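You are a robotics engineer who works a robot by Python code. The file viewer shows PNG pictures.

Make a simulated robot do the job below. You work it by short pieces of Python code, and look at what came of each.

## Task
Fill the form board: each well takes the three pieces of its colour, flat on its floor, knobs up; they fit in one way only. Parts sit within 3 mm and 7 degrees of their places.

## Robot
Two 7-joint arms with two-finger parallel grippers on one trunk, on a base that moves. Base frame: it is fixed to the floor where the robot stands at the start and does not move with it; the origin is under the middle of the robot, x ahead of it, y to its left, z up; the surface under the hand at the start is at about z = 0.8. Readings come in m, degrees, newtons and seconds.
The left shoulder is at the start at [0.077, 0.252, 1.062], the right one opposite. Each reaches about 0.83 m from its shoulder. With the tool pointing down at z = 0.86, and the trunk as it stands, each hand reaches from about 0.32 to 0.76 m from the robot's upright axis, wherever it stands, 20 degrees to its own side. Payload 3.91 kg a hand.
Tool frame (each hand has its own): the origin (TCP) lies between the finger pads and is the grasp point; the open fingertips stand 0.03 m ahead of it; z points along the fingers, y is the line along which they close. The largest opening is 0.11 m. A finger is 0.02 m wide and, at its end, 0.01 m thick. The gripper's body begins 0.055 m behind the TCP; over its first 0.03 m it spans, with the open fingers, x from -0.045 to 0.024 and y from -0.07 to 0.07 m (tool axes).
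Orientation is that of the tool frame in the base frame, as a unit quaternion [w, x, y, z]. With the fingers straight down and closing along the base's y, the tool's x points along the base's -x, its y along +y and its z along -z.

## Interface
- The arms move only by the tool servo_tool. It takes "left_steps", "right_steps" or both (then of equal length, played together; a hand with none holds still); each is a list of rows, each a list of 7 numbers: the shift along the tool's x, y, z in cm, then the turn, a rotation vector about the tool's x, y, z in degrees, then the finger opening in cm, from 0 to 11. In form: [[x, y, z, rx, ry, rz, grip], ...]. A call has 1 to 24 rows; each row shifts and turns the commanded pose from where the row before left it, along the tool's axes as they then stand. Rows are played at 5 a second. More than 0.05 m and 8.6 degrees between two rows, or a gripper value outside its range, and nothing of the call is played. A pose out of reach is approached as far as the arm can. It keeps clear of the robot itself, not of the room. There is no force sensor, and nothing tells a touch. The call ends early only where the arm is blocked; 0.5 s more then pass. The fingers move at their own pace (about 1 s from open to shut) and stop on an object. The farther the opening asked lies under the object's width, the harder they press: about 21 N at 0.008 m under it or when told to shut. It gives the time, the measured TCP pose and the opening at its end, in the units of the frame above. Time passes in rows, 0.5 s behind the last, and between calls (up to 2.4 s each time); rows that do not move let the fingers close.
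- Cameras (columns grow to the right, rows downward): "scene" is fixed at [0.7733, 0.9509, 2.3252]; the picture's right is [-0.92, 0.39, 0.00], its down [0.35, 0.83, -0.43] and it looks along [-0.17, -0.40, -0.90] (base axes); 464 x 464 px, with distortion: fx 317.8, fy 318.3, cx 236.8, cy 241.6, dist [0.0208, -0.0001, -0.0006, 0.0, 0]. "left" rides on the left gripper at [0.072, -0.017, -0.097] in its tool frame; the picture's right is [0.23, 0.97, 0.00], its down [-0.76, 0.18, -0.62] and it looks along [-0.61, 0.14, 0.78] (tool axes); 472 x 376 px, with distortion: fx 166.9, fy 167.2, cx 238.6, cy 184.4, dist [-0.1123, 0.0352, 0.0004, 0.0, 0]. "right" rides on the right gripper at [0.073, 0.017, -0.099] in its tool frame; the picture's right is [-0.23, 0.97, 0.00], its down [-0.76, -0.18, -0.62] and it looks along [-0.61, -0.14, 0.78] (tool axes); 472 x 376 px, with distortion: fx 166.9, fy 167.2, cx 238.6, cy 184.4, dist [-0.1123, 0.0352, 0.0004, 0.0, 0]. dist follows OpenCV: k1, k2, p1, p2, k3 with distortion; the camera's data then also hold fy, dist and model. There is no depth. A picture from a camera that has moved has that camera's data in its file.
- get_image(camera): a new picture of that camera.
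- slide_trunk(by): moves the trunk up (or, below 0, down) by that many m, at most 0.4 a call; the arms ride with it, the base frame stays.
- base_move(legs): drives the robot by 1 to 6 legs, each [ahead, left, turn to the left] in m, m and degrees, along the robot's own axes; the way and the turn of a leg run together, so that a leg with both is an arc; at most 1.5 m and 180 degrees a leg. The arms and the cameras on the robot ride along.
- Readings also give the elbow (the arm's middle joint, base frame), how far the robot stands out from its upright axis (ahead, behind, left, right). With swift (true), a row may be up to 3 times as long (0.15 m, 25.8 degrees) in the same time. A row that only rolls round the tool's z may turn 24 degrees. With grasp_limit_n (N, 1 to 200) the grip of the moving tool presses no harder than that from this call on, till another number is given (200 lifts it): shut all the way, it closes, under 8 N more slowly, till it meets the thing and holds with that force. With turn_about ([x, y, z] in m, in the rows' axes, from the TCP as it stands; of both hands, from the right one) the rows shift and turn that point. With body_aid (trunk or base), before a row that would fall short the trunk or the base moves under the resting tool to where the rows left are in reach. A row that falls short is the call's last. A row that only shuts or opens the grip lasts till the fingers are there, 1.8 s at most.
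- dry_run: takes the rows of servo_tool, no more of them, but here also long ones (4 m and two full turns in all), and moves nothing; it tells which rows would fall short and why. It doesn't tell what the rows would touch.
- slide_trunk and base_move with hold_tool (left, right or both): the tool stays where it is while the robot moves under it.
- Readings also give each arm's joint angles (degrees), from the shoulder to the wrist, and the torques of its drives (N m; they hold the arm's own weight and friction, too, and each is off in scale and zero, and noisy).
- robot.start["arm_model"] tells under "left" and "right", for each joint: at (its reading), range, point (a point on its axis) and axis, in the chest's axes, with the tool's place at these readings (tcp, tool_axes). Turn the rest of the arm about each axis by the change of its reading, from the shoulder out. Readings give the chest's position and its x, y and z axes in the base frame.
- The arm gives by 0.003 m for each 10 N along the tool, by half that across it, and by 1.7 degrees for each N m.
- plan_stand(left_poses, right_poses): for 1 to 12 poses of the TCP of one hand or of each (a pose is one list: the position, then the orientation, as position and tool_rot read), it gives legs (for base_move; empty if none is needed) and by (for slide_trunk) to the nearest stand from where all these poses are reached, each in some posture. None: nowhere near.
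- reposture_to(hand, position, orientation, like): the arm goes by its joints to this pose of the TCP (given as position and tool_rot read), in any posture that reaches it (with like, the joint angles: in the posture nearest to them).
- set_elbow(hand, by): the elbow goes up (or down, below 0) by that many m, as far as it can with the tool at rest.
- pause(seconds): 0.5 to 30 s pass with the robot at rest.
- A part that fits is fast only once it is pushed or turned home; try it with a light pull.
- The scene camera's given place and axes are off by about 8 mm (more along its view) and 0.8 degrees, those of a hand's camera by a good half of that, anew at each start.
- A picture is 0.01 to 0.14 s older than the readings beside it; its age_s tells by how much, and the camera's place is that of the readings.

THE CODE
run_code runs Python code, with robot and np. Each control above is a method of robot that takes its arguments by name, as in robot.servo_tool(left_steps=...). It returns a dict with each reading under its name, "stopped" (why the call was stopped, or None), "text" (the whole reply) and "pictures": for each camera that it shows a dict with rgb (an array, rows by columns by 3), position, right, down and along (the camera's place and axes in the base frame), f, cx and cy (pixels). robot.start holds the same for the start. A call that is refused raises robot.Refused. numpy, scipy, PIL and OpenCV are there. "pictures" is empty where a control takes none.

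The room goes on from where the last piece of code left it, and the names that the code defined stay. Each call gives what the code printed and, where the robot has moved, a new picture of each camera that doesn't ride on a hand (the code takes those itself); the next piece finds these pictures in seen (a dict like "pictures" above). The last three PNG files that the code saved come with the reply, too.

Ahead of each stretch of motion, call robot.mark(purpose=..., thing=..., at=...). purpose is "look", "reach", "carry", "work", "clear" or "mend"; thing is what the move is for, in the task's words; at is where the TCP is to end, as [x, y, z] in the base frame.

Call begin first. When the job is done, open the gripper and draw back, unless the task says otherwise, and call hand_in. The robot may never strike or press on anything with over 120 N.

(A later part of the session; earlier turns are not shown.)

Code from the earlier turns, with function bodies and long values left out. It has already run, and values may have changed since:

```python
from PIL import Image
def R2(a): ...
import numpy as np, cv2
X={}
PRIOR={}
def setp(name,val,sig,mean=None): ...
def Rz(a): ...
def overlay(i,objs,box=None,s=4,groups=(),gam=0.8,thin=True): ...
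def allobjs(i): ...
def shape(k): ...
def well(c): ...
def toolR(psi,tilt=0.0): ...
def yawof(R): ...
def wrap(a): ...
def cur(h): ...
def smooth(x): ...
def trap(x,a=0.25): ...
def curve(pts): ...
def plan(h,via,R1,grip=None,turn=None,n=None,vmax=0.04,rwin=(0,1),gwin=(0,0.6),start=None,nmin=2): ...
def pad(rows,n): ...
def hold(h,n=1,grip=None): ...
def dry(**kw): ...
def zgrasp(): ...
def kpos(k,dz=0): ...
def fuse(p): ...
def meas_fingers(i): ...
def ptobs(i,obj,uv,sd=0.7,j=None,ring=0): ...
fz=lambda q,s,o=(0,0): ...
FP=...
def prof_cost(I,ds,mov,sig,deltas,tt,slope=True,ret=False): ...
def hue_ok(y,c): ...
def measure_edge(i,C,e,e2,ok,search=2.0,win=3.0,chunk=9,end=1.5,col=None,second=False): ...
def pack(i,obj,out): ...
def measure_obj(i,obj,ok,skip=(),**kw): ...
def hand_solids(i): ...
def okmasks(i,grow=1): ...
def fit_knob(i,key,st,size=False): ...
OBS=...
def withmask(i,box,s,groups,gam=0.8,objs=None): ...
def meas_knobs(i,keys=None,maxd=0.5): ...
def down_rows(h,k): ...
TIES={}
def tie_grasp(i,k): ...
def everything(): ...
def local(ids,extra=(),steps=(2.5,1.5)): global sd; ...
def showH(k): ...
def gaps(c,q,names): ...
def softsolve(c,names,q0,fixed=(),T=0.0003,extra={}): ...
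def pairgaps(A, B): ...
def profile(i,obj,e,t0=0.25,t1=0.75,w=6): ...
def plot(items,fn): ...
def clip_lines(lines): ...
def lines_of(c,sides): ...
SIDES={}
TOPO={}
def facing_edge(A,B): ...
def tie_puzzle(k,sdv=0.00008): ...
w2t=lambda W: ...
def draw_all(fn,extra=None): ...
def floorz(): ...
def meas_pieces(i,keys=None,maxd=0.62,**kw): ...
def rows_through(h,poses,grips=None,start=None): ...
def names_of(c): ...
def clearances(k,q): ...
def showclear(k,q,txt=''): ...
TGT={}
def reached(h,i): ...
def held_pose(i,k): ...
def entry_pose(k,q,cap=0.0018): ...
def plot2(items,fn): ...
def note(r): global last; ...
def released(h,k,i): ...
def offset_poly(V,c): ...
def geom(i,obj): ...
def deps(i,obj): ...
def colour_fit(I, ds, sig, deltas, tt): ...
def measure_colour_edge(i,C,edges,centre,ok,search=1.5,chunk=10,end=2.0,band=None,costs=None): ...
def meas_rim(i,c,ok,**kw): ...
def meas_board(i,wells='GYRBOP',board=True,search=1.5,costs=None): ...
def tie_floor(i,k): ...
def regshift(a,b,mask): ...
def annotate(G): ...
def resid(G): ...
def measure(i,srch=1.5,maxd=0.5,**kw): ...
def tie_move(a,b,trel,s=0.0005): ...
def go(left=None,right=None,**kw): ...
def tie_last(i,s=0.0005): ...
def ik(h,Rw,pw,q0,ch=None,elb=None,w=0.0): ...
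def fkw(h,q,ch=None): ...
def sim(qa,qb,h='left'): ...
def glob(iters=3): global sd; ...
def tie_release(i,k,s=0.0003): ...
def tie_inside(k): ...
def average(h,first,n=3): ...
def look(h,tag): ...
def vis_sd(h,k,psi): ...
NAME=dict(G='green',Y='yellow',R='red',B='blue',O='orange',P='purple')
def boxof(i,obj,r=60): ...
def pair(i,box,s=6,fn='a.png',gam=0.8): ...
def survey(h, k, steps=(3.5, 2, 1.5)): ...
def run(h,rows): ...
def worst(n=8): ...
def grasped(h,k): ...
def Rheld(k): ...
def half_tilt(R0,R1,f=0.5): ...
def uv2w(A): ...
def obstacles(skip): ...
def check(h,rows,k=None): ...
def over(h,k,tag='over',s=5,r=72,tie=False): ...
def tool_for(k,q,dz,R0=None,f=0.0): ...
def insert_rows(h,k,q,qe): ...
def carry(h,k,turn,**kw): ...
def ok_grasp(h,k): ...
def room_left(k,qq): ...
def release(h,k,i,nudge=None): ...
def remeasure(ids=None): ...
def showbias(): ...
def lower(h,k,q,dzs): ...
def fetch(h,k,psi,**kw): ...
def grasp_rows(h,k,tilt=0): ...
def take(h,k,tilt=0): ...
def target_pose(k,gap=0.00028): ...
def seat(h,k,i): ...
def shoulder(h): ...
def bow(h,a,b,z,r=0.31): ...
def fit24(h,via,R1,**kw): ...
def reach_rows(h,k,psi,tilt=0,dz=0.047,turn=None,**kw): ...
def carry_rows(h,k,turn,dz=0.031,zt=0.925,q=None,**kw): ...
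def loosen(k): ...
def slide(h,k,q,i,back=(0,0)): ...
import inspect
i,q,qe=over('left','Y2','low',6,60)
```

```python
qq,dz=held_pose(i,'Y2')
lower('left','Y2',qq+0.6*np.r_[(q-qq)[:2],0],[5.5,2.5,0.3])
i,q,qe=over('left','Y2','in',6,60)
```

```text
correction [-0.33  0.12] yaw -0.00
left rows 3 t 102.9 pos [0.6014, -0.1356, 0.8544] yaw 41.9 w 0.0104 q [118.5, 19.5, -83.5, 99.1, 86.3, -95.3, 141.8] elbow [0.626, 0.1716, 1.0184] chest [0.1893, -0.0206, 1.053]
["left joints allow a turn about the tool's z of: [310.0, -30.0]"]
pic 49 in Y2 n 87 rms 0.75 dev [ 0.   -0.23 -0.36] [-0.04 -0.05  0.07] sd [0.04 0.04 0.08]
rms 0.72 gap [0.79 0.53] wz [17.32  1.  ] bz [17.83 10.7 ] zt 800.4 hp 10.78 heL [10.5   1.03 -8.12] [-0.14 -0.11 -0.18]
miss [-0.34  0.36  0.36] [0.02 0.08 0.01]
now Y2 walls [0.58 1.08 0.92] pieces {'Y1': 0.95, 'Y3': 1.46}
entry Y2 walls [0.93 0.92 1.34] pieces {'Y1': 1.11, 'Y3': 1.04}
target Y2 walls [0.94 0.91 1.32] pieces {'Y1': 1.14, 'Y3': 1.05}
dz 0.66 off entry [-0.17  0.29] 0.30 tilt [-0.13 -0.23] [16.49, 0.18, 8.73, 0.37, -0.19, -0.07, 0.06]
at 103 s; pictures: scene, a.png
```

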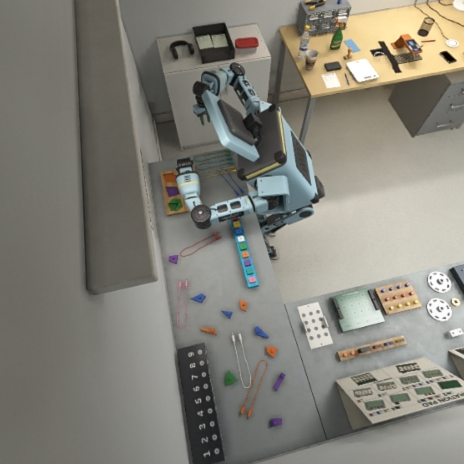

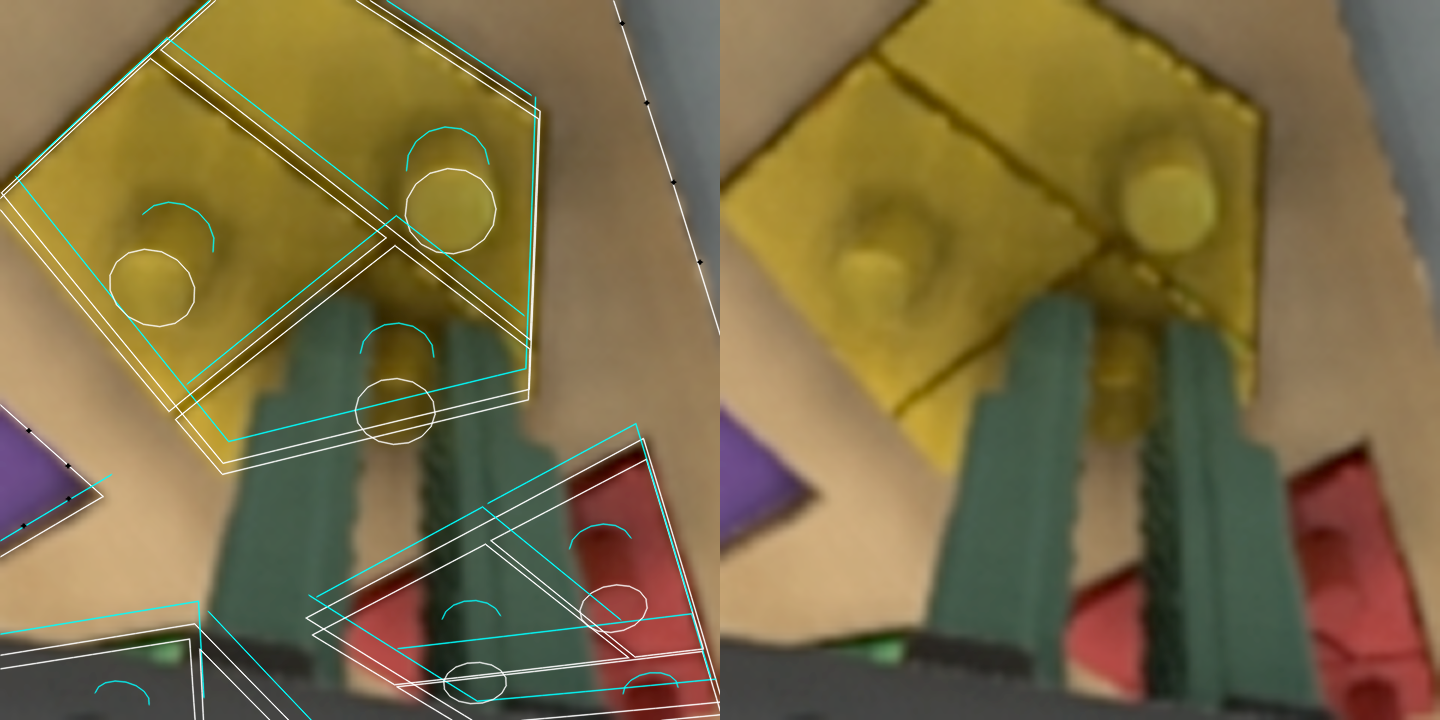

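```python
j=release('left','Y2',i)
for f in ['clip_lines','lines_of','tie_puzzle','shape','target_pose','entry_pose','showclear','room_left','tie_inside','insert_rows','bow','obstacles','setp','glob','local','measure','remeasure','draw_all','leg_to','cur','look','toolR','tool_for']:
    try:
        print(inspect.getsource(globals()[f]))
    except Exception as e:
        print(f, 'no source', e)
print(SIDES)
for k in ['B1','B2','B3']: print(k,(shape(k)*1000).round(1),X['N'+k],X['T'+k])
```

```text
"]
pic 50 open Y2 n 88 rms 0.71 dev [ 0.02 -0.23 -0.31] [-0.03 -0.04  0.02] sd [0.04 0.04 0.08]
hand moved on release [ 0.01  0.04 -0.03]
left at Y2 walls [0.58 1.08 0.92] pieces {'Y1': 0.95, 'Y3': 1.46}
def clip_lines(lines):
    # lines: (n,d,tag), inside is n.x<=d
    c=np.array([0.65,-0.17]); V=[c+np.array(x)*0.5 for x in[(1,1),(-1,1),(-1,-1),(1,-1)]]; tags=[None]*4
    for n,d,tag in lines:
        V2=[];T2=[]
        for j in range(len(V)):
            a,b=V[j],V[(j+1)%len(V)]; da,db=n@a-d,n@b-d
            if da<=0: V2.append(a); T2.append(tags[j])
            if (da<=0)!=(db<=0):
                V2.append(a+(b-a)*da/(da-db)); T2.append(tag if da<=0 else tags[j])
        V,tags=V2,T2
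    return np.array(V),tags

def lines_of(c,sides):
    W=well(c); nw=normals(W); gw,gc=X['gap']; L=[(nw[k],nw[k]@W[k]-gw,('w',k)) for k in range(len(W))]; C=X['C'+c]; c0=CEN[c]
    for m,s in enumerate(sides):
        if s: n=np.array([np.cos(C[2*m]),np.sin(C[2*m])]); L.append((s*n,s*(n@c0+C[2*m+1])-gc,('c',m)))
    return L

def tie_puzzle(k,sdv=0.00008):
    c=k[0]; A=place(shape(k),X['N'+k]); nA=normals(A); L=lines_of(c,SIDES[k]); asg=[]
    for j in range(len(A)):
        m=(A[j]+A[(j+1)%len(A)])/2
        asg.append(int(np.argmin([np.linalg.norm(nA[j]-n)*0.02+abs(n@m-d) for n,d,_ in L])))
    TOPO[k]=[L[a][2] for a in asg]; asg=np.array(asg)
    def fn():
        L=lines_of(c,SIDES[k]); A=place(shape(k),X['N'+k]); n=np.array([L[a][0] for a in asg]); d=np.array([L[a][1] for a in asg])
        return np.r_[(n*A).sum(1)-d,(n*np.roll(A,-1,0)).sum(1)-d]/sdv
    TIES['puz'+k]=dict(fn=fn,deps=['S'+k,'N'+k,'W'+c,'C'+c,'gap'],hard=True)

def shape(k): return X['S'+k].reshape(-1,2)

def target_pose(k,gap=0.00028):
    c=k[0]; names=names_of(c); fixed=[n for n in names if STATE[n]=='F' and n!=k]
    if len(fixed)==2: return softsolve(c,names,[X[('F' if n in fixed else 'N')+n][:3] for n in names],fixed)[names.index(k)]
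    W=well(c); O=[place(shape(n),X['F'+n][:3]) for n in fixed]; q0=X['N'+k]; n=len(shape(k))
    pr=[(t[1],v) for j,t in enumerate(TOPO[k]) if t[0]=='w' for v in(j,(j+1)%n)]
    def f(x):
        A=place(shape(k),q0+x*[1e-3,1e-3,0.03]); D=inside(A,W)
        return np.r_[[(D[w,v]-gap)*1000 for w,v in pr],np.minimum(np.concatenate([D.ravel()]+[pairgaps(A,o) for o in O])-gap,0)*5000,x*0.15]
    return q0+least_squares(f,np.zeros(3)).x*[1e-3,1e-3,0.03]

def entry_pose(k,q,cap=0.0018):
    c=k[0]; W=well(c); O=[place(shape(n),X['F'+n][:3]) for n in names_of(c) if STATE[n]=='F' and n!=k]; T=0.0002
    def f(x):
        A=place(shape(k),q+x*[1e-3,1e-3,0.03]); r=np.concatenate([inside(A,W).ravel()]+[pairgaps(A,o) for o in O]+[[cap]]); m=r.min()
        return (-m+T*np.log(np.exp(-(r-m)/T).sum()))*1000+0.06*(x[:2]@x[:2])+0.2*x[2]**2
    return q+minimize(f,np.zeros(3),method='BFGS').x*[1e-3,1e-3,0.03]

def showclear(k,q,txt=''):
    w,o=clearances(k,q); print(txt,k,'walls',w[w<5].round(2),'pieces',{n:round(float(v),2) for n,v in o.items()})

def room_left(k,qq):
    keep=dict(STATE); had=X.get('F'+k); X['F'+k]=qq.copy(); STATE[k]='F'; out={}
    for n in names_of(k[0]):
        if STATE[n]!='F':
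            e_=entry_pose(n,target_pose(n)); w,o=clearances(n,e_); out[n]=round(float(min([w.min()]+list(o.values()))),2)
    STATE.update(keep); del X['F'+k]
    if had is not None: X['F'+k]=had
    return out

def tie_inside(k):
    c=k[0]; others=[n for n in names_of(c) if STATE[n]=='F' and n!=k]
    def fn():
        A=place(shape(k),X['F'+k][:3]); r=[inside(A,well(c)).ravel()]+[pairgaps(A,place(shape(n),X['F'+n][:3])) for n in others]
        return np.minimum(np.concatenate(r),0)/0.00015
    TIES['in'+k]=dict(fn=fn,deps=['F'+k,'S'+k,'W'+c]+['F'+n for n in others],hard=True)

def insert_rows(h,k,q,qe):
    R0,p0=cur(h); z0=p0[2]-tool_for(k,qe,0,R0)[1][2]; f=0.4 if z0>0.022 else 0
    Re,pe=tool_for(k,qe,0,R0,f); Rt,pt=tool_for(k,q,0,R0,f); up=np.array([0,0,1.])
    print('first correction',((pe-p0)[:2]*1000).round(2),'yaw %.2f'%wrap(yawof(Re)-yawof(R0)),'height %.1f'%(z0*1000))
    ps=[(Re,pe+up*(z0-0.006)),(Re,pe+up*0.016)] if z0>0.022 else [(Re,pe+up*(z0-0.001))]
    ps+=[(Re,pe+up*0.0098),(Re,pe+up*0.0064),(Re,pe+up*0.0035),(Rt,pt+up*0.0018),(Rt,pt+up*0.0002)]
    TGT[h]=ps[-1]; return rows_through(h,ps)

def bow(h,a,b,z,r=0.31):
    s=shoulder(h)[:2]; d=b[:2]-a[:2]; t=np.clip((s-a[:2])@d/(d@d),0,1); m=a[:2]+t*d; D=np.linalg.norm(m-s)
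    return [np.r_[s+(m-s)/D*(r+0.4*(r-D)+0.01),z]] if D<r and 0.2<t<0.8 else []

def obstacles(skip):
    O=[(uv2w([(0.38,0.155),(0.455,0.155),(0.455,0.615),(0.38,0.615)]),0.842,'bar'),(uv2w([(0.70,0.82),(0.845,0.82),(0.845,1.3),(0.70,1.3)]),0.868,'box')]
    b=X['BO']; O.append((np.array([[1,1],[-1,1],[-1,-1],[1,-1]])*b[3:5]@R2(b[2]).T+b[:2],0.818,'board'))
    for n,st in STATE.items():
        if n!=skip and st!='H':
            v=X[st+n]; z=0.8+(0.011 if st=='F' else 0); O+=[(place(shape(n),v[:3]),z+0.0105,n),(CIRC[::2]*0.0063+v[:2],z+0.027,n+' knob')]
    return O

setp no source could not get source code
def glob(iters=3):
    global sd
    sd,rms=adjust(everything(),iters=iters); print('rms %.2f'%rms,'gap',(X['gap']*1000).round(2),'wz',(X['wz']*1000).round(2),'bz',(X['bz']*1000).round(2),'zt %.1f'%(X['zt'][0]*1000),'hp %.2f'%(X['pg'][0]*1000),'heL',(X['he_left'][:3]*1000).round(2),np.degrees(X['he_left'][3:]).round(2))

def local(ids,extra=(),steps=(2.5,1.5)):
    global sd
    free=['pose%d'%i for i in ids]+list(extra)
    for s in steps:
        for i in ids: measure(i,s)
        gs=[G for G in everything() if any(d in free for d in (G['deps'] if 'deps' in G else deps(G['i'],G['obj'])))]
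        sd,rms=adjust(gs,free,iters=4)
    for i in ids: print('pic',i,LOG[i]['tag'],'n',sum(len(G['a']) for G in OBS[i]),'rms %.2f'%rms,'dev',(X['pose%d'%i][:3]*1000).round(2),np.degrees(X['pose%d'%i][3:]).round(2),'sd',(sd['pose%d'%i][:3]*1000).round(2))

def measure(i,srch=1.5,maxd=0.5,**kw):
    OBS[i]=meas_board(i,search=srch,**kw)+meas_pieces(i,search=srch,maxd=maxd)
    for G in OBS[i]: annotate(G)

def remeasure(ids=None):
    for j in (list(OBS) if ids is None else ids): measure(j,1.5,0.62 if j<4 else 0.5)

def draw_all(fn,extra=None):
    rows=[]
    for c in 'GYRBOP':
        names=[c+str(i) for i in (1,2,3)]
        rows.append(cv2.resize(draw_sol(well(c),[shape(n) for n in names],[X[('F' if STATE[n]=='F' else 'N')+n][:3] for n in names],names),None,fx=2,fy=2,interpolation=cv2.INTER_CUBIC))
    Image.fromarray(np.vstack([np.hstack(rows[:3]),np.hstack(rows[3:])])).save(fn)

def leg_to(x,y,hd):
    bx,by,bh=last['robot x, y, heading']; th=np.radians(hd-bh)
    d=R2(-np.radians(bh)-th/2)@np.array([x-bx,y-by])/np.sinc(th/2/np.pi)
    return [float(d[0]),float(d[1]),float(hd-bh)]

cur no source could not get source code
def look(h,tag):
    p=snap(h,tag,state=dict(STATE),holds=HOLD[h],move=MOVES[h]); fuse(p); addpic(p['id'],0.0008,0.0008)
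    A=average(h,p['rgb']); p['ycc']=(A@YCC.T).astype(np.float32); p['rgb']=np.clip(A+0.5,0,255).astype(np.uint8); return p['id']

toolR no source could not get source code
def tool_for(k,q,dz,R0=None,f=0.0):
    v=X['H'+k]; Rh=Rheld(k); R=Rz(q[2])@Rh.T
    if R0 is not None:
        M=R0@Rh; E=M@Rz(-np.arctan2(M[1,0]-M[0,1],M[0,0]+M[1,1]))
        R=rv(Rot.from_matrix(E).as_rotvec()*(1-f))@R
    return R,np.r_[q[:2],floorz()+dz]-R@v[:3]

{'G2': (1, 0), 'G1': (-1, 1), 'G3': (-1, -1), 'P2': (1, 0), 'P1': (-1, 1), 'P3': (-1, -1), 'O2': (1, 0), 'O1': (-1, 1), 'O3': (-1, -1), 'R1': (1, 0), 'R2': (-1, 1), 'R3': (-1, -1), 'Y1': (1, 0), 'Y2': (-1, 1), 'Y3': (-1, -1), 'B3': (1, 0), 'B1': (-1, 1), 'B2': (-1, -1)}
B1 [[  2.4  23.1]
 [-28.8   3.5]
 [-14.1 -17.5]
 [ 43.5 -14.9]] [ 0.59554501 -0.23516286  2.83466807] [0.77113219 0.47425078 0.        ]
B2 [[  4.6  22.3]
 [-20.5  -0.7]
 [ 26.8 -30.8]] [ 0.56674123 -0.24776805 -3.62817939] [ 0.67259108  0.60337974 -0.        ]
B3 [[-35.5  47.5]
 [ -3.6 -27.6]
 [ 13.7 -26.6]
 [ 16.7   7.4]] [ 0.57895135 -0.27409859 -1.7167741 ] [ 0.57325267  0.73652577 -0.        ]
at 103 s; pictures: scene, o.png
```

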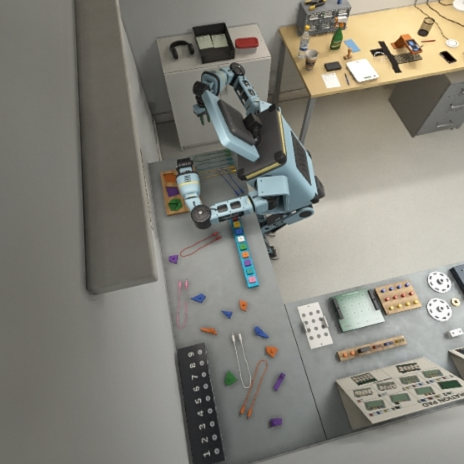

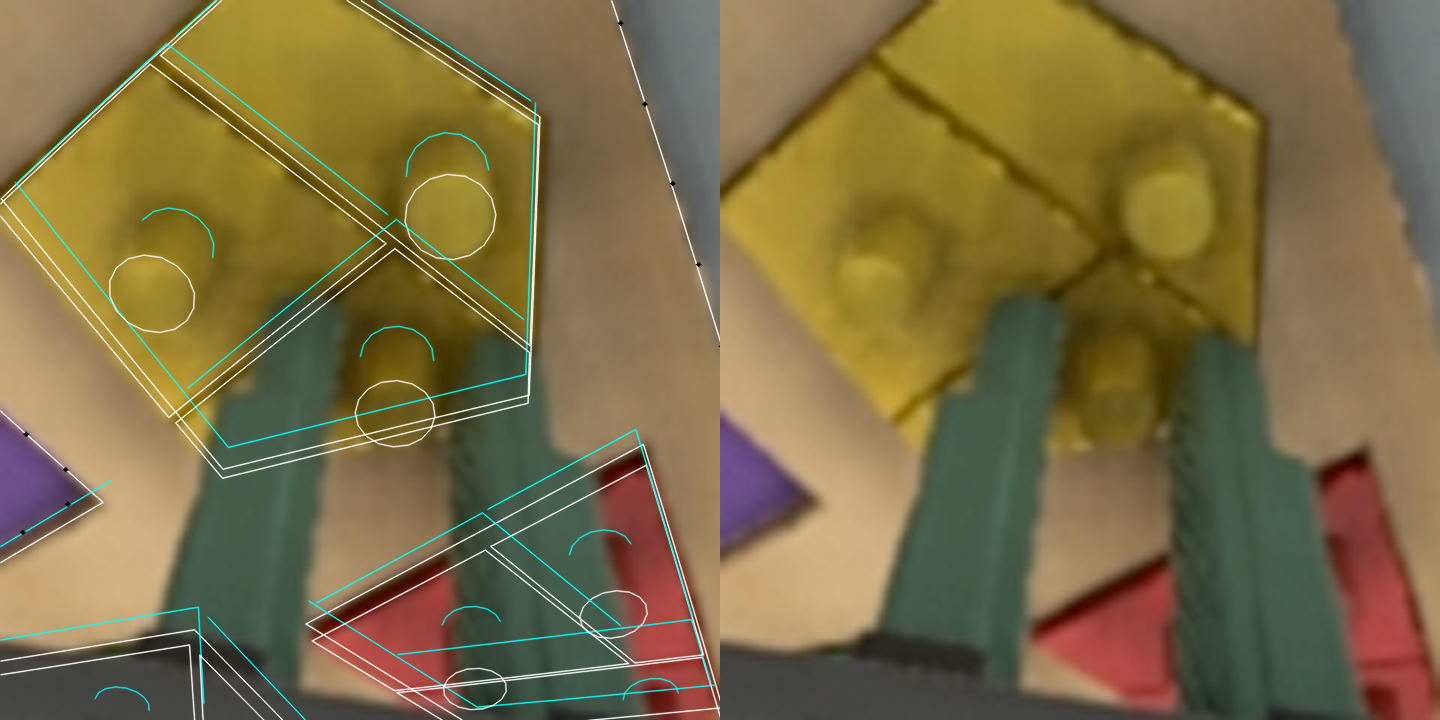

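```python
for k in ['B1','B2','B3']:
    V,tg=clip_lines(lines_of('B',SIDES[k])); print(k,tg,(np.linalg.norm(np.roll(V,-1,0)-V,axis=1)*1000).round(1)); print(' topo',TOPO[k]); print(((V-X['N'+k][:2])@R2(X['N'+k][2])*1000).round(1))
    print(' prior',PRIOR['S'+k], PRIOR.get('N'+k))
    print(' seen in',[(i,len(G['a'])) for i in OBS for G in OBS[i] if G['obj'][1:2]==(k,)])
print((well('B')*1000).round(1))
draw_all('all.png')
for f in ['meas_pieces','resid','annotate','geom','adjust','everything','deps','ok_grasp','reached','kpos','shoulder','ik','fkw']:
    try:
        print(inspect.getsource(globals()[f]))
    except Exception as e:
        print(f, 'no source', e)
```

```text
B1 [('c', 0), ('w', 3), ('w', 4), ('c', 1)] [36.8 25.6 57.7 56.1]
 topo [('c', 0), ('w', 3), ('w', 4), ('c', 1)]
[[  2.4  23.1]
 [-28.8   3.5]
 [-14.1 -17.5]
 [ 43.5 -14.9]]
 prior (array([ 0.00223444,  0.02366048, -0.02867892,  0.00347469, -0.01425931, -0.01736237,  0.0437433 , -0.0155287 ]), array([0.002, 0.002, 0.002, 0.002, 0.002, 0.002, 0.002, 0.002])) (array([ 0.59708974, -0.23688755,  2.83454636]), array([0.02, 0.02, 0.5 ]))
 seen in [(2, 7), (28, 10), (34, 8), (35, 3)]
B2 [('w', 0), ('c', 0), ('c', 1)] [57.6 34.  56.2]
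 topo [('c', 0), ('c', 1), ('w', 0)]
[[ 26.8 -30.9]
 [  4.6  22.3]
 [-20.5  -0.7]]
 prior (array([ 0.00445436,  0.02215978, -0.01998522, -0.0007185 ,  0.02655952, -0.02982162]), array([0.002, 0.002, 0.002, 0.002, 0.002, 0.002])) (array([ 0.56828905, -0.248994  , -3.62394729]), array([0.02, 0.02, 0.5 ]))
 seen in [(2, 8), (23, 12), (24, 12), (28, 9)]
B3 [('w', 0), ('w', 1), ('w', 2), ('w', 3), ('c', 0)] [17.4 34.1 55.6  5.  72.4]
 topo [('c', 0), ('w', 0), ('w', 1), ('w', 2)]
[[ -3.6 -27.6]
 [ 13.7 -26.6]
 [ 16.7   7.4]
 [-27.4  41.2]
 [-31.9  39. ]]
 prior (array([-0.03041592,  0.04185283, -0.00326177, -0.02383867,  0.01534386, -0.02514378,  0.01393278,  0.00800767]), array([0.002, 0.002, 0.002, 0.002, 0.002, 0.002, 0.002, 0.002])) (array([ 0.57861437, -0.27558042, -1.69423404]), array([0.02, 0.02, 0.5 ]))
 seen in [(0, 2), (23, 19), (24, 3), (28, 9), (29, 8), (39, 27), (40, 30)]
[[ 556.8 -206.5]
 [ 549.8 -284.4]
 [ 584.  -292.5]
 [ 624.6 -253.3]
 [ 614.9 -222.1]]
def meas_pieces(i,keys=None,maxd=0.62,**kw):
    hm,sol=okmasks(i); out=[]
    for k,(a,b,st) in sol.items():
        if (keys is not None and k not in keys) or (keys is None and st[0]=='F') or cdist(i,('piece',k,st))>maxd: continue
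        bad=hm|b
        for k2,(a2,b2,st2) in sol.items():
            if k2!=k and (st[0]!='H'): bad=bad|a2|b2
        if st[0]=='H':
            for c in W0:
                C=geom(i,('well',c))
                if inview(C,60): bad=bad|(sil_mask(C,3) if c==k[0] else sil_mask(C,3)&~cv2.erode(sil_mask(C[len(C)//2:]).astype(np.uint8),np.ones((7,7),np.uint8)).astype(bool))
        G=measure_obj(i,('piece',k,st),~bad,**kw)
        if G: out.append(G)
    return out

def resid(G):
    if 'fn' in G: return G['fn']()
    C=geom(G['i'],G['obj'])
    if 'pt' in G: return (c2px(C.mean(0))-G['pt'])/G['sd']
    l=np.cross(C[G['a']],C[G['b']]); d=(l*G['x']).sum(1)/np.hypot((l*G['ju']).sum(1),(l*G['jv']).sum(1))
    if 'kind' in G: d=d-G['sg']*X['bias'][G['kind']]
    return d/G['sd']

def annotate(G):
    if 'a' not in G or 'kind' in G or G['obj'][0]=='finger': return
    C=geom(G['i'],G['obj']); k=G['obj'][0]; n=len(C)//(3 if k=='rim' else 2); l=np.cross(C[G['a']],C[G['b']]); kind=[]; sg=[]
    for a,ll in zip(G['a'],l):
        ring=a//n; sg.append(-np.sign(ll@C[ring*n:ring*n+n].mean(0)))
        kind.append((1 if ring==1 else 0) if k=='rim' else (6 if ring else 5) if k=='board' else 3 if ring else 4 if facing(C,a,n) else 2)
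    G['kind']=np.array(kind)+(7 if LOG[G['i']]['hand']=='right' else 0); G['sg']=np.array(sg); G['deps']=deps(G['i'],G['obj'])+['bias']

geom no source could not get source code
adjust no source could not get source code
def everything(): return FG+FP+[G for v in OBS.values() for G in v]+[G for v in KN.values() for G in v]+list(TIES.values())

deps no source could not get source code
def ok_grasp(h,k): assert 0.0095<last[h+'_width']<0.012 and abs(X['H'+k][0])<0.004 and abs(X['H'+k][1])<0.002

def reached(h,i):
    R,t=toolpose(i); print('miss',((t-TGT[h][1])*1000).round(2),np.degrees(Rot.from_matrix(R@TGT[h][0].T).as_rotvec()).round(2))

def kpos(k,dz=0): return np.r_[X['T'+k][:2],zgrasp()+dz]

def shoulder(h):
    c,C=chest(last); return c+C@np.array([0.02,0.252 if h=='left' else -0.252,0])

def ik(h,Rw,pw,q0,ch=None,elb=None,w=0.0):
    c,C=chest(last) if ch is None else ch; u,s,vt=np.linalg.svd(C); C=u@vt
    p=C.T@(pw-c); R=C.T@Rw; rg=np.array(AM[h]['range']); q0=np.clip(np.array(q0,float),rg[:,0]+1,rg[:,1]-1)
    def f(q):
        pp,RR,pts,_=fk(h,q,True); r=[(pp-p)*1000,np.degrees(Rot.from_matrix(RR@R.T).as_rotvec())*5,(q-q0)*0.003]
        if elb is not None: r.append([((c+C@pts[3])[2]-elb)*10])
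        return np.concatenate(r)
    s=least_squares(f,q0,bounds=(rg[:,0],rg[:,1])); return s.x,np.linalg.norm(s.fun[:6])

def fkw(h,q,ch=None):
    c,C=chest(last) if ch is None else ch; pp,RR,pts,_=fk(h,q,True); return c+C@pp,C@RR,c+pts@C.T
at 103 s; pictures: all.png
```

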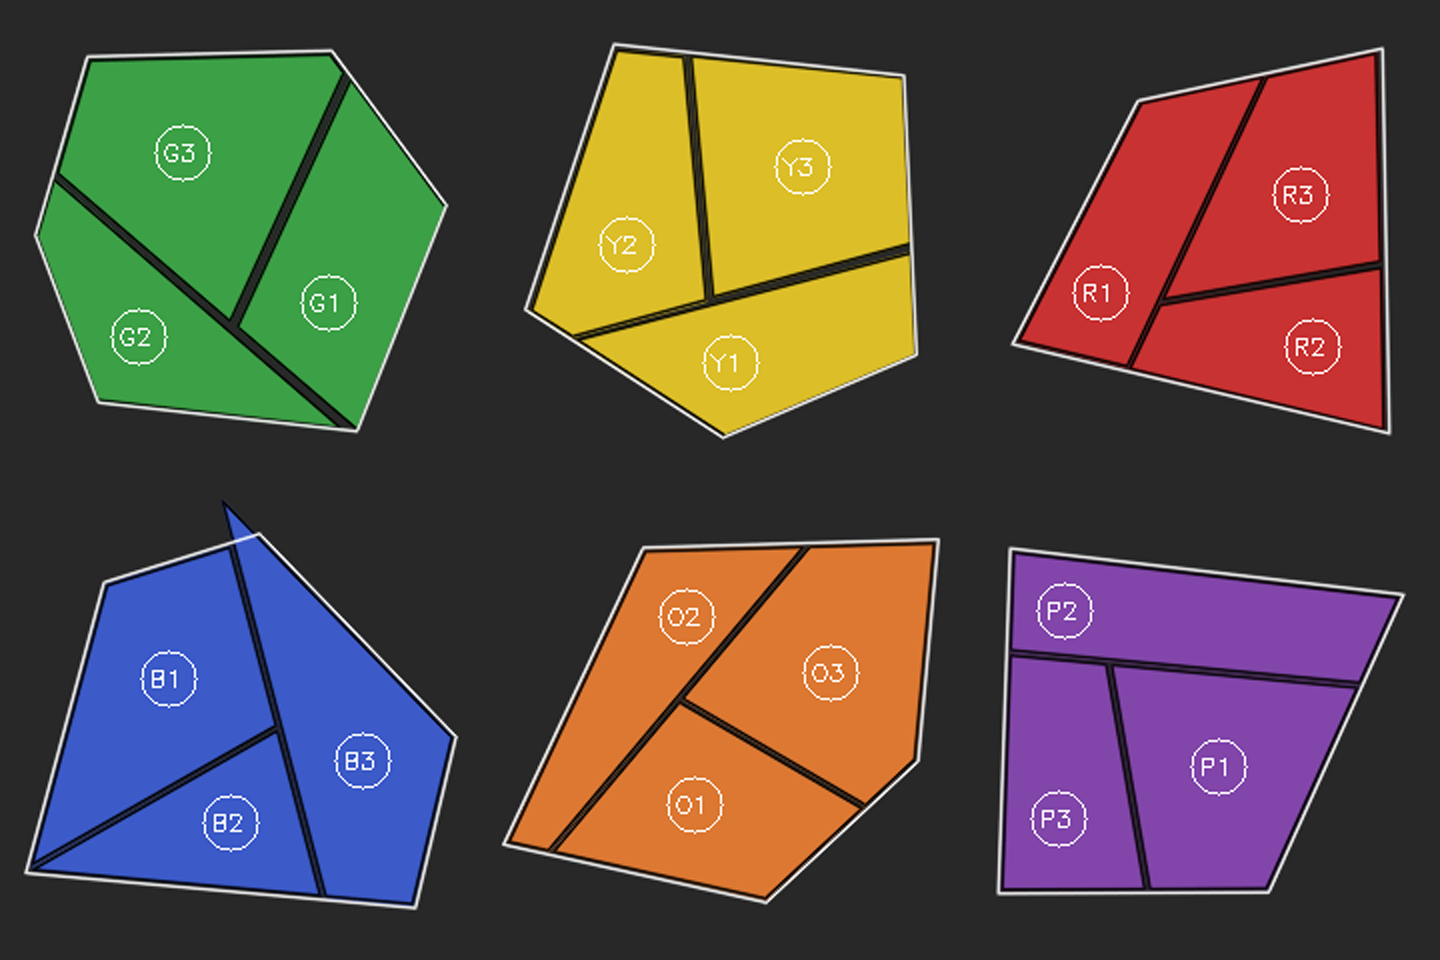

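```python
k='B3'
V,tg=clip_lines(lines_of('B',SIDES[k])); S=(V-X['N'+k][:2])@R2(X['N'+k][2])
ids=[i for i in OBS if any(G['obj'][1:2]==(k,) for G in OBS[i])]
setp('S'+k,S.ravel(),np.full(10,0.003)); tie_puzzle(k); print(TOPO[k],[n for n,t in TIES.items() if 'SB3' in t['deps']])
print([G.get('obj') for G in FP if 'B3' in str(G.get('obj'))],[G.get('deps') for G in FP if 'SB3' in G.get('deps',[])])
remeasure(ids); glob(); remeasure(ids); glob()
print((shape(k)*1000).round(1),X['N'+k],X['T'+k])
for k in ['B3','B1','B2']: print(k,X['T'+k],np.linalg.norm(X['T'+k][:2]-shoulder('left')[:2]),np.linalg.norm(X['N'+k][:2]-shoulder('left')[:2]))
print(shoulder('left'))
L=reach_rows('left','B3',30); check('left',L); print(dry(left=L))
pair(40,boxof(40,('piece','B3','T'),40),8)
```

```text
[('w', 0), ('w', 1), ('w', 2), ('w', 3), ('c', 0)] ['puzB3']
[] []
rms 0.72 gap [0.79 0.49] wz [17.33  1.  ] bz [17.84 10.71] zt 800.4 hp 10.77 heL [10.5   1.04 -8.13] [-0.13 -0.1  -0.18]
rms 0.72 gap [0.8 0.5] wz [17.32  1.  ] bz [17.84 10.7 ] zt 800.4 hp 10.77 heL [10.5   1.04 -8.13] [-0.13 -0.11 -0.18]
[[ -3.9 -27.7]
 [ 13.3 -26.8]
 [ 16.4   7.2]
 [-27.5  41.2]
 [-32.4  38.9]] [ 0.57903697 -0.27444693 -1.71263542] [0.57364101 0.73673449 0.        ]
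B3 [0.57364101 0.73673449 0.        ] 0.5970436780991681 0.5613979574335566
B1 [0.77109215 0.47418299 0.        ] 0.5457147814597888 0.536883071513555
B2 [ 0.67262759  0.60340856 -0.        ] 0.5465618689332423 0.532252960610849
[0.2940192 0.2092188 1.04198  ]
rows 23 least height over things (np.float64(0.03416472815710836), 'B3 knob', 22)
every row is in reach
at 103 s; pictures: scene, a.png
```

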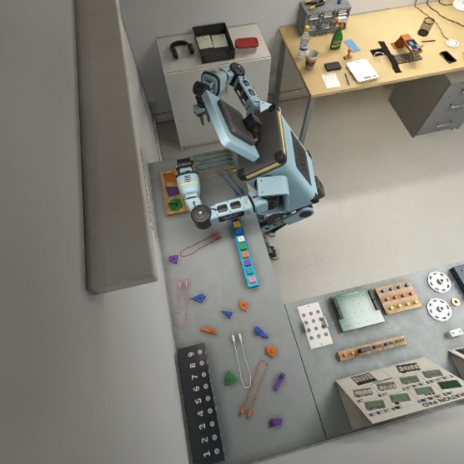

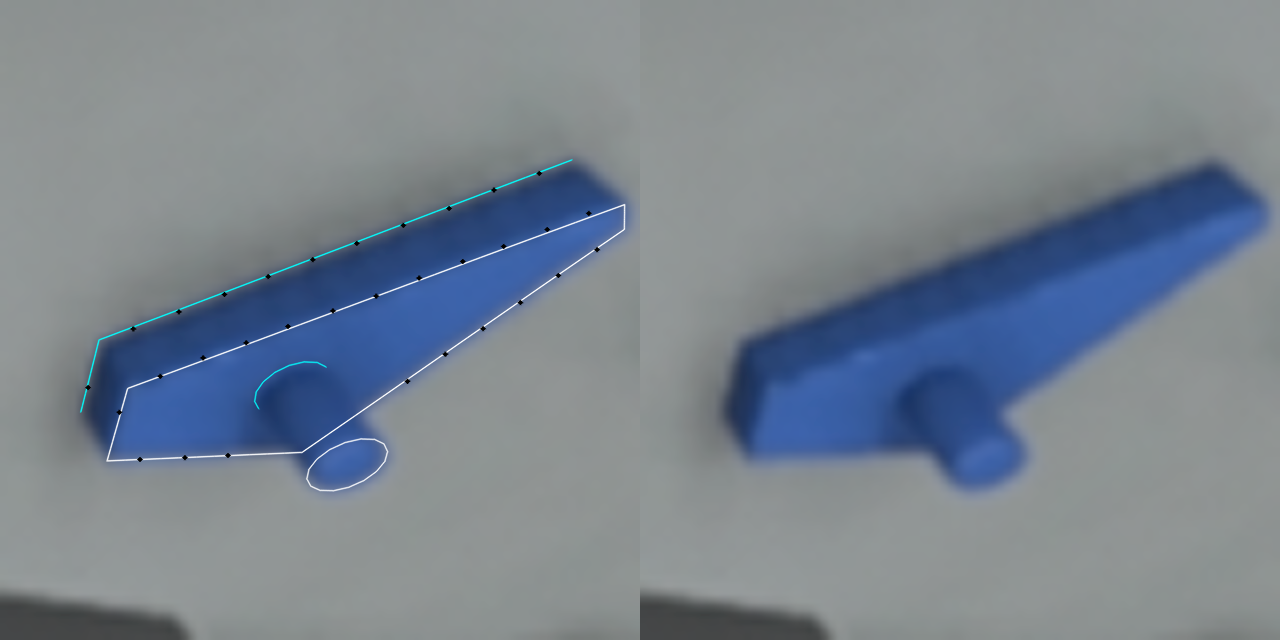

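```python
i=fetch('left','B3',30)
```

```text
rows 23 least height over things (np.float64(0.03416472815710836), 'B3 knob', 22)
left rows 23 t 108.5 pos [0.5749, 0.7358, 0.8931] yaw 30.0 w 0.0297 q [114.6, 108.3, -80.0, 53.2, 90.8, -93.2, -4.1] elbow [0.3374, 0.5381, 1.0649] chest [0.1886, -0.0208, 1.0609]
["left joints allow a turn about the tool's z of: [160.0, -170.0]"]
pic 51 hover B3 n 104 rms 0.66 dev [0.27 0.5  0.43] [ 0.02  0.01 -0.05] sd [0.08 0.1  0.1 ]
rms 0.72 gap [0.81 0.5 ] wz [17.33  1.  ] bz [17.85 10.72] zt 800.4 hp 10.77 heL [10.51  1.04 -8.12] [-0.13 -0.11 -0.18]
rms 0.86 gap [0.81 0.5 ] wz [17.36  1.  ] bz [17.88 10.75] zt 800.4 hp 10.81 heL [10.51  1.03 -8.11] [-0.13 -0.12 -0.18]
miss [1.17 0.48 2.56] [0.07 0.11 0.  ]
B3 edges [ 2  4  5  0 11] rms px 0.08 knob [array([-0.1 , -0.08])] T [0.5737 0.7369 0.    ] turn -98.3
at 108 s; pictures: scene, a.png
```

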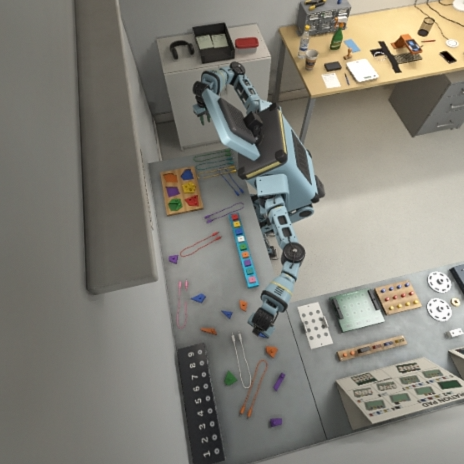

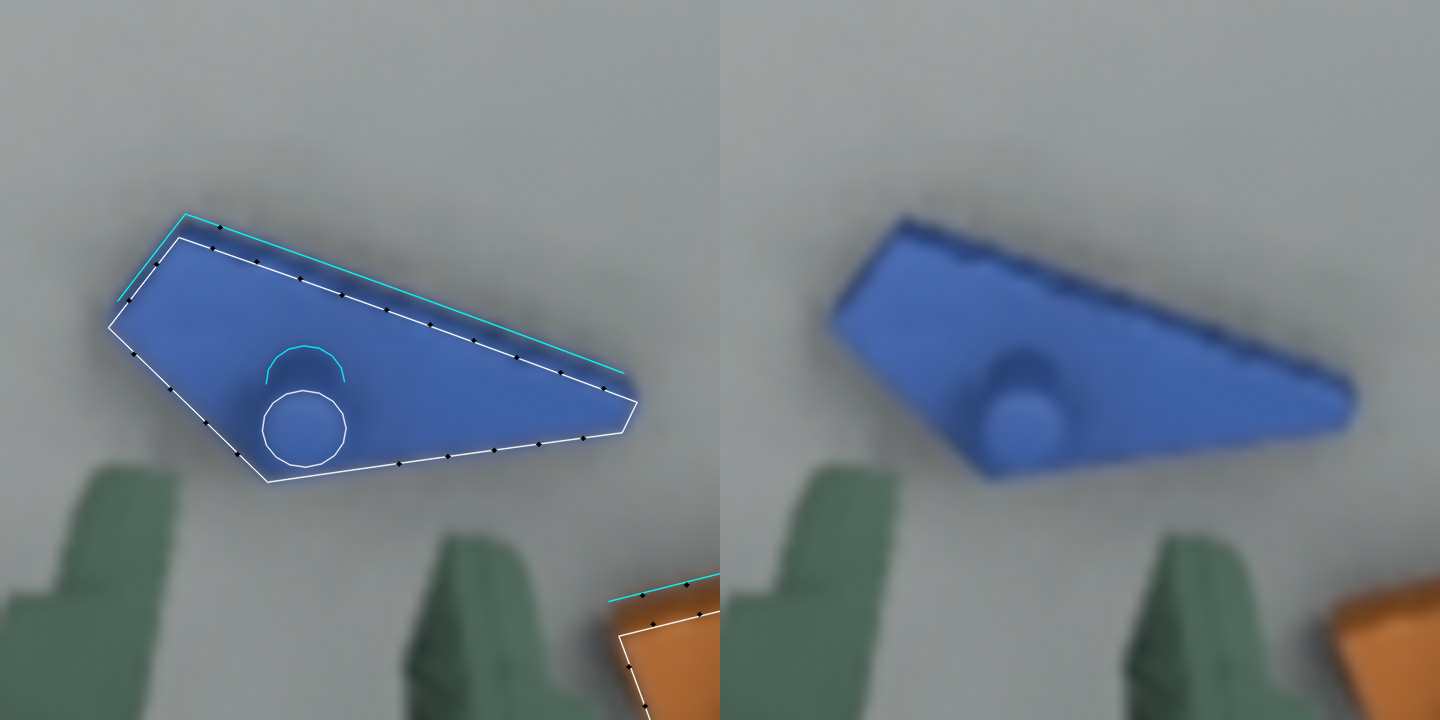

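```python
def worstgroups(n=10):
    out=[]
    for G in everything():
        r=resid(G); out.append((float((r**2).sum()),len(r),G.get('i'),G.get('obj',G.get('deps')),'pt' in G))
    for o in sorted(out,key=lambda o:-o[0])[:n]: print(o)
worstgroups()
Image.fromarray(overlay(51,allobjs(51),(0,0,472,376),3,OBS[51])).save('a.png') if isinstance(overlay(51,allobjs(51),(0,0,472,376),3,OBS[51]),np.ndarray) else overlay(51,allobjs(51),(0,0,472,376),3,OBS[51]).save('a.png')
```

```text
(223.86505056368816, 17, 41, ('rim', 'O'), False)
(152.73789931055077, 58, 31, ('board',), False)
(129.673958979521, 53, 30, ('board',), False)
(109.61202279608592, 57, 33, ('board',), False)
(100.91910143974911, 52, 37, ('board',), False)
(97.22408752841498, 49, 38, ('board',), False)
(95.3112853437163, 7, 1, ('rim', 'O'), False)
(87.59949198290941, 58, 32, ('board',), False)
(79.30479116029828, 34, 14, ('board',), False)
(74.86615739372894, 34, 19, ('piece', 'Y2', 'T'), False)
at 108 s; pictures: a.png
```

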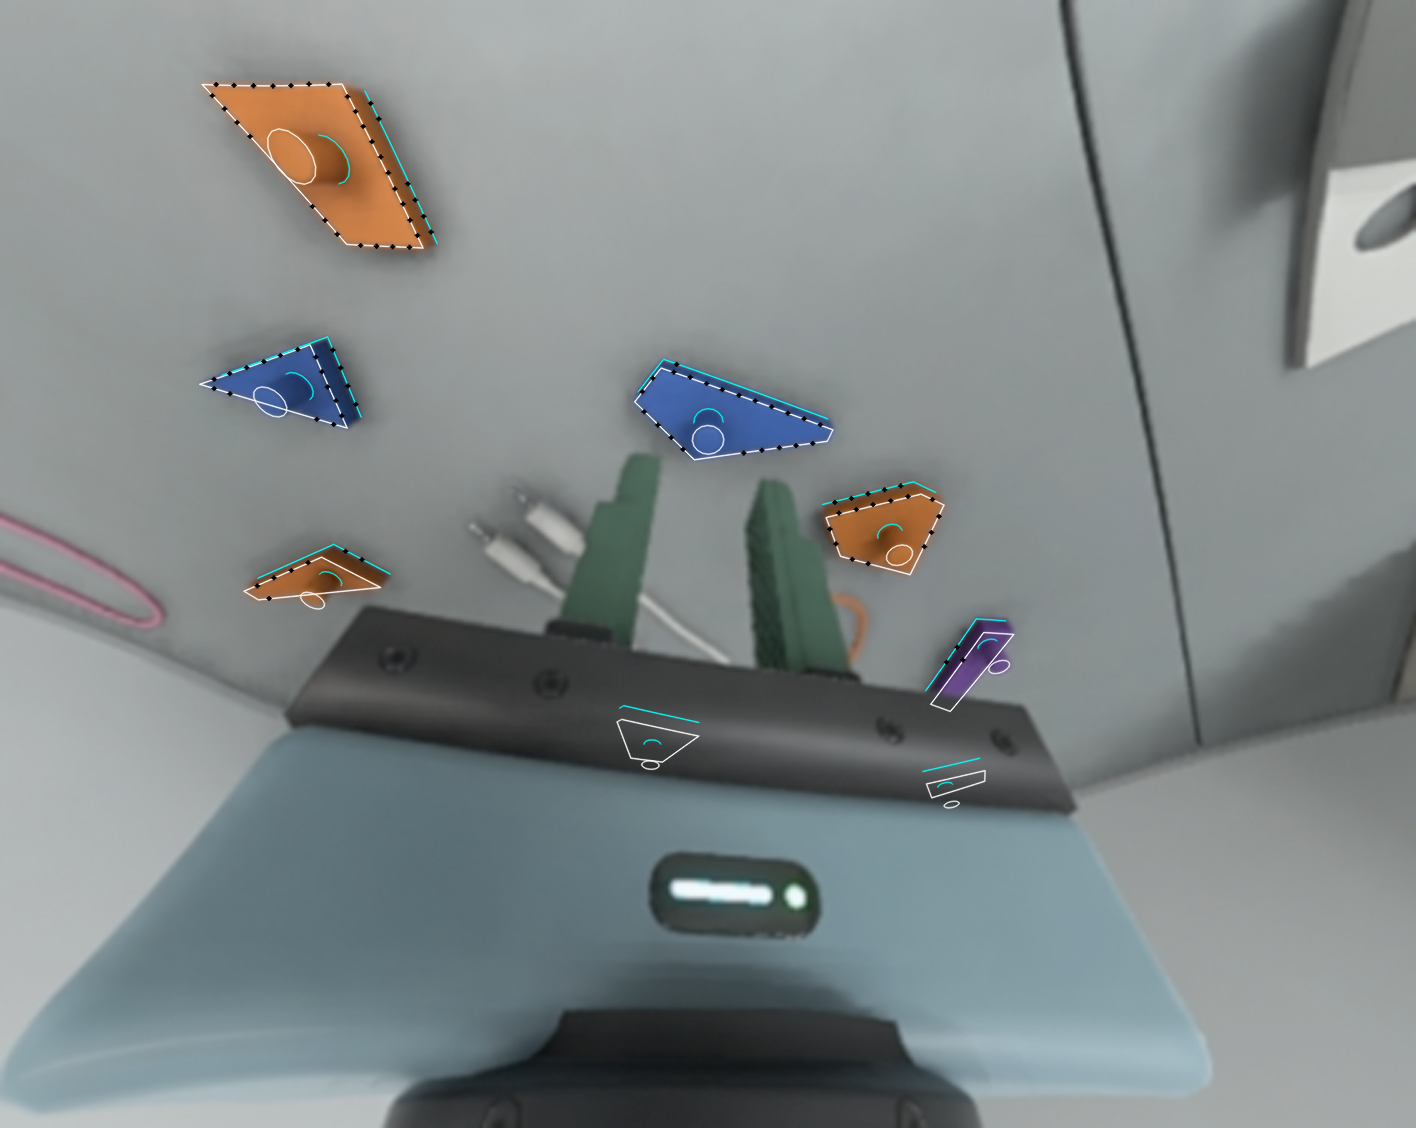

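```python
glob(); glob(); loosen('B3'); glob(); worstgroups(4)
print((shape('B3')*1000).round(1),X['NB3'])
take('left','B3')
for dz in (0.03,0.05,0.07):
    L=carry_rows('left','B3',-98.3,dz=dz); print(dz,len(L),np.linalg.norm(L[:,:3],axis=1).round(1))
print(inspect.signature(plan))
```

```text
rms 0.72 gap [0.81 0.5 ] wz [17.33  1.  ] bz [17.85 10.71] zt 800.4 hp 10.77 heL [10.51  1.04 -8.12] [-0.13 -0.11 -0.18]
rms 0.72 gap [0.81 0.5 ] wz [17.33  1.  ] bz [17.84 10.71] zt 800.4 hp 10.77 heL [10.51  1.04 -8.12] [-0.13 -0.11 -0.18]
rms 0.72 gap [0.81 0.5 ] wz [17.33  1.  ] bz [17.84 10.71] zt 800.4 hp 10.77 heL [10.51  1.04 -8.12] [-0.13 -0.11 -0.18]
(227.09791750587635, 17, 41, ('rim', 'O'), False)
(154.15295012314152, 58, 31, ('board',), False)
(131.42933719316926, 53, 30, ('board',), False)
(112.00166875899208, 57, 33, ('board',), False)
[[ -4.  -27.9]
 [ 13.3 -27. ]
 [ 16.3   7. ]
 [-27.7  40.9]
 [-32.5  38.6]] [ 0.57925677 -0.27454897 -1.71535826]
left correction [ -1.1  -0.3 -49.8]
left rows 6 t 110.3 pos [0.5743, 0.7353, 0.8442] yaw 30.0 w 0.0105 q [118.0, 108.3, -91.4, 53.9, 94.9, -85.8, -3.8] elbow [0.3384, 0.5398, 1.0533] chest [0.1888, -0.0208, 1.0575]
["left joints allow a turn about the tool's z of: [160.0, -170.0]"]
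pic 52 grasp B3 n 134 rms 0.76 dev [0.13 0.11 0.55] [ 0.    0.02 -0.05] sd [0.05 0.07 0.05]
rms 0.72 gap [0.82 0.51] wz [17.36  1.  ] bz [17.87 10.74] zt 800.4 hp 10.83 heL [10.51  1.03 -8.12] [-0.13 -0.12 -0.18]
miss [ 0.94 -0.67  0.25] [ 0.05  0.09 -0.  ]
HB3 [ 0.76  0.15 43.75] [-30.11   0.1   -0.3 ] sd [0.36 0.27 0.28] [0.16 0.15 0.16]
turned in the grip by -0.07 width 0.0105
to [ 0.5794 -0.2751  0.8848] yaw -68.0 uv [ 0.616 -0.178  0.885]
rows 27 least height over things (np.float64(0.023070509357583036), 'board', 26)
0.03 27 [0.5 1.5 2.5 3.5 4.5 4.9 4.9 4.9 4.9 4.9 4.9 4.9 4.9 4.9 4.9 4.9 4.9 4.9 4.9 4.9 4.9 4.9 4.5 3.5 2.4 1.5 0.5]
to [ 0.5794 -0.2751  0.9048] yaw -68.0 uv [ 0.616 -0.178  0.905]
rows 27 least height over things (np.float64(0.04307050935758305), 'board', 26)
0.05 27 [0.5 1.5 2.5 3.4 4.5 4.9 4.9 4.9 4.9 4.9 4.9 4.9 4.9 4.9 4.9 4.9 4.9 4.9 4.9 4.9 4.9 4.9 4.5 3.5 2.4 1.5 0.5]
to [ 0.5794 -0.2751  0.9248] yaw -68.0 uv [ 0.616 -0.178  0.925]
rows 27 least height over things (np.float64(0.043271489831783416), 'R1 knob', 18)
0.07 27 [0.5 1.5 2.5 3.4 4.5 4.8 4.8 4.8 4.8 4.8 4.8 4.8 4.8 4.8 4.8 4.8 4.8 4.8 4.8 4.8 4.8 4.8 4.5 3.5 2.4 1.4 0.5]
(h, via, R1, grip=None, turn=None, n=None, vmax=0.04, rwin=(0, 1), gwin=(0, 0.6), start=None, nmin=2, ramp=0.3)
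at 110 s; pictures: scene, g.png
```

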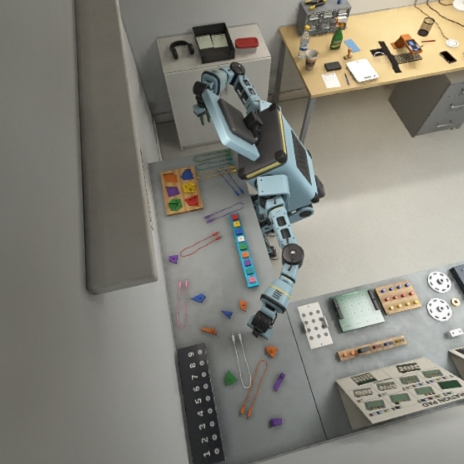

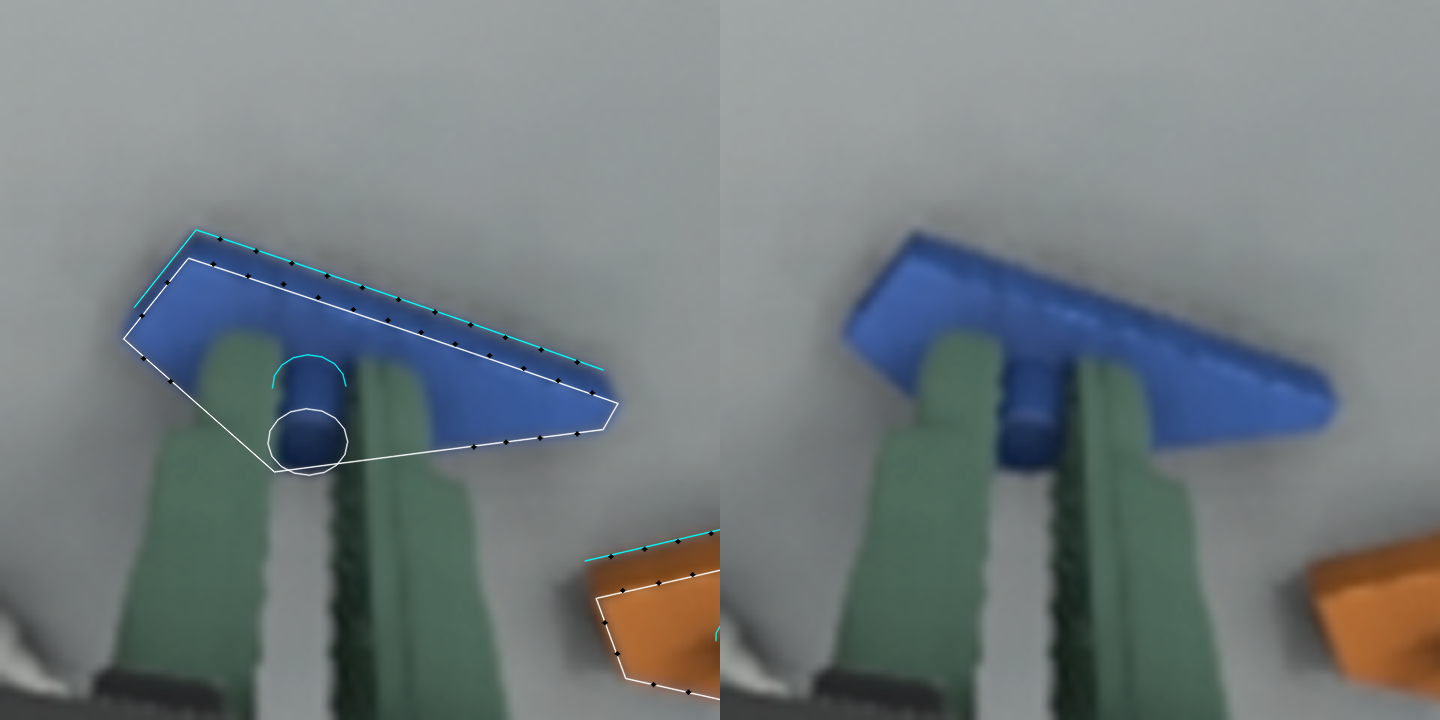

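```python
def carry_far(h,k,turn,short=0.12,zt=0.92,dz=0.0145):
    R0,p0=cur(h); R1,e=tool_for(k,entry_pose(k,target_pose(k)),dz,R0,0.5)
    robot.mark(purpose='carry',thing=NAME[k[0]]+' piece',at=tool_for(k,X['N'+k],0)[1].round(3).tolist())
    B=bow(h,p0,e,zt); a=B[0] if B else p0; d=(a-e)[:2]; w=np.r_[e[:2]+d/np.linalg.norm(d)*short,zt]
    via=[p0+[0,0,0.045],np.r_[p0[:2]+((B[0] if B else w)[:2]-p0[:2])*0.12,zt],*B,w]; rest=0.06*turn
    rows=fit24(h,via,Rz(np.radians(-rest))@R1,turn=turn-rest,rwin=(0.1,1)); assert len(rows)<=24,len(rows)
    assert check(h,rows,k)>0.015; TGT[h]=(Rz(np.radians(-rest))@R1,w); run(h,rows)
    i=look(h,'way '+k); local([i],steps=(3,2,1.5)); glob(); reached(h,i)
    return carry(h,k,wrap(yawof(R1)-yawof(cur(h)[0])),dz=dz,zt=zt-0.005)
i,q,qe=carry_far('left','B3',-98.3,short=0.14)
```

```text
rows 23 least height over things (np.float64(0.03822527918255436), 'Y1 knob', 22)
left rows 23 t 115.3 pos [0.5904, -0.1353, 0.9182] yaw -62.1 w 0.0108 q [121.2, 18.2, -79.5, 99.7, 90.0, -100.3, 39.9] elbow [0.623, 0.1606, 1.0549] chest [0.1863, -0.0204, 1.0669]
["left joints allow a turn about the tool's z of: [210.0, -130.0]"]
pic 53 way B3 n 67 rms 0.82 dev [ 0.1  -0.14 -0.22] [-0.02 -0.05  0.03] sd [0.07 0.12 0.09]
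rms 0.72 gap [0.83 0.51] wz [17.35  1.  ] bz [17.86 10.74] zt 800.4 hp 10.83 heL [10.52  1.02 -8.12] [-0.14 -0.12 -0.18]
miss [-1.88 -0.73 -2.43] [ 0.04 -0.49 -0.01]
to [ 0.5792 -0.275   0.8694] yaw -68.0 uv [ 0.616 -0.178  0.869]
rows 6 least height over things (np.float64(0.0074817778646650845), 'board', 5)
left rows 6 t 116.9 pos [0.5809, -0.2758, 0.8692] yaw -68.0 w 0.0108 q [118.3, -6.1, -84.4, 68.3, 83.9, -94.2, 26.8] elbow [0.5752, 0.0332, 1.0422] chest [0.1862, -0.0196, 1.0713]
["left joints allow a turn about the tool's z of: [200.0, -150.0]"]
pic 54 over B3 n 80 rms 0.72 dev [-0.07  0.45  0.29] [-0.05  0.01  0.  ] sd [0.06 0.06 0.1 ]
rms 0.72 gap [0.82 0.51] wz [17.35  1.  ] bz [17.87 10.74] zt 800.4 hp 10.83 heL [10.54  1.03 -8.12] [-0.13 -0.12 -0.18]
miss [0.45 0.7  0.46] [0.05 0.05 0.07]
now B3 walls [1.09 1.78 1.22 0.16] pieces {}
entry B3 walls [0.74 0.94 0.95 0.79] pieces {}
target B3 walls [0.82 0.41 0.27 0.86] pieces {}
dz 15.00 off entry [0.42 0.78] 0.04 tilt [0.17 0.08] [17.61, -0.24, 7.99, 0.71, -0.09, -0.06, 0.06]
at 117 s; pictures: scene, a.png
```

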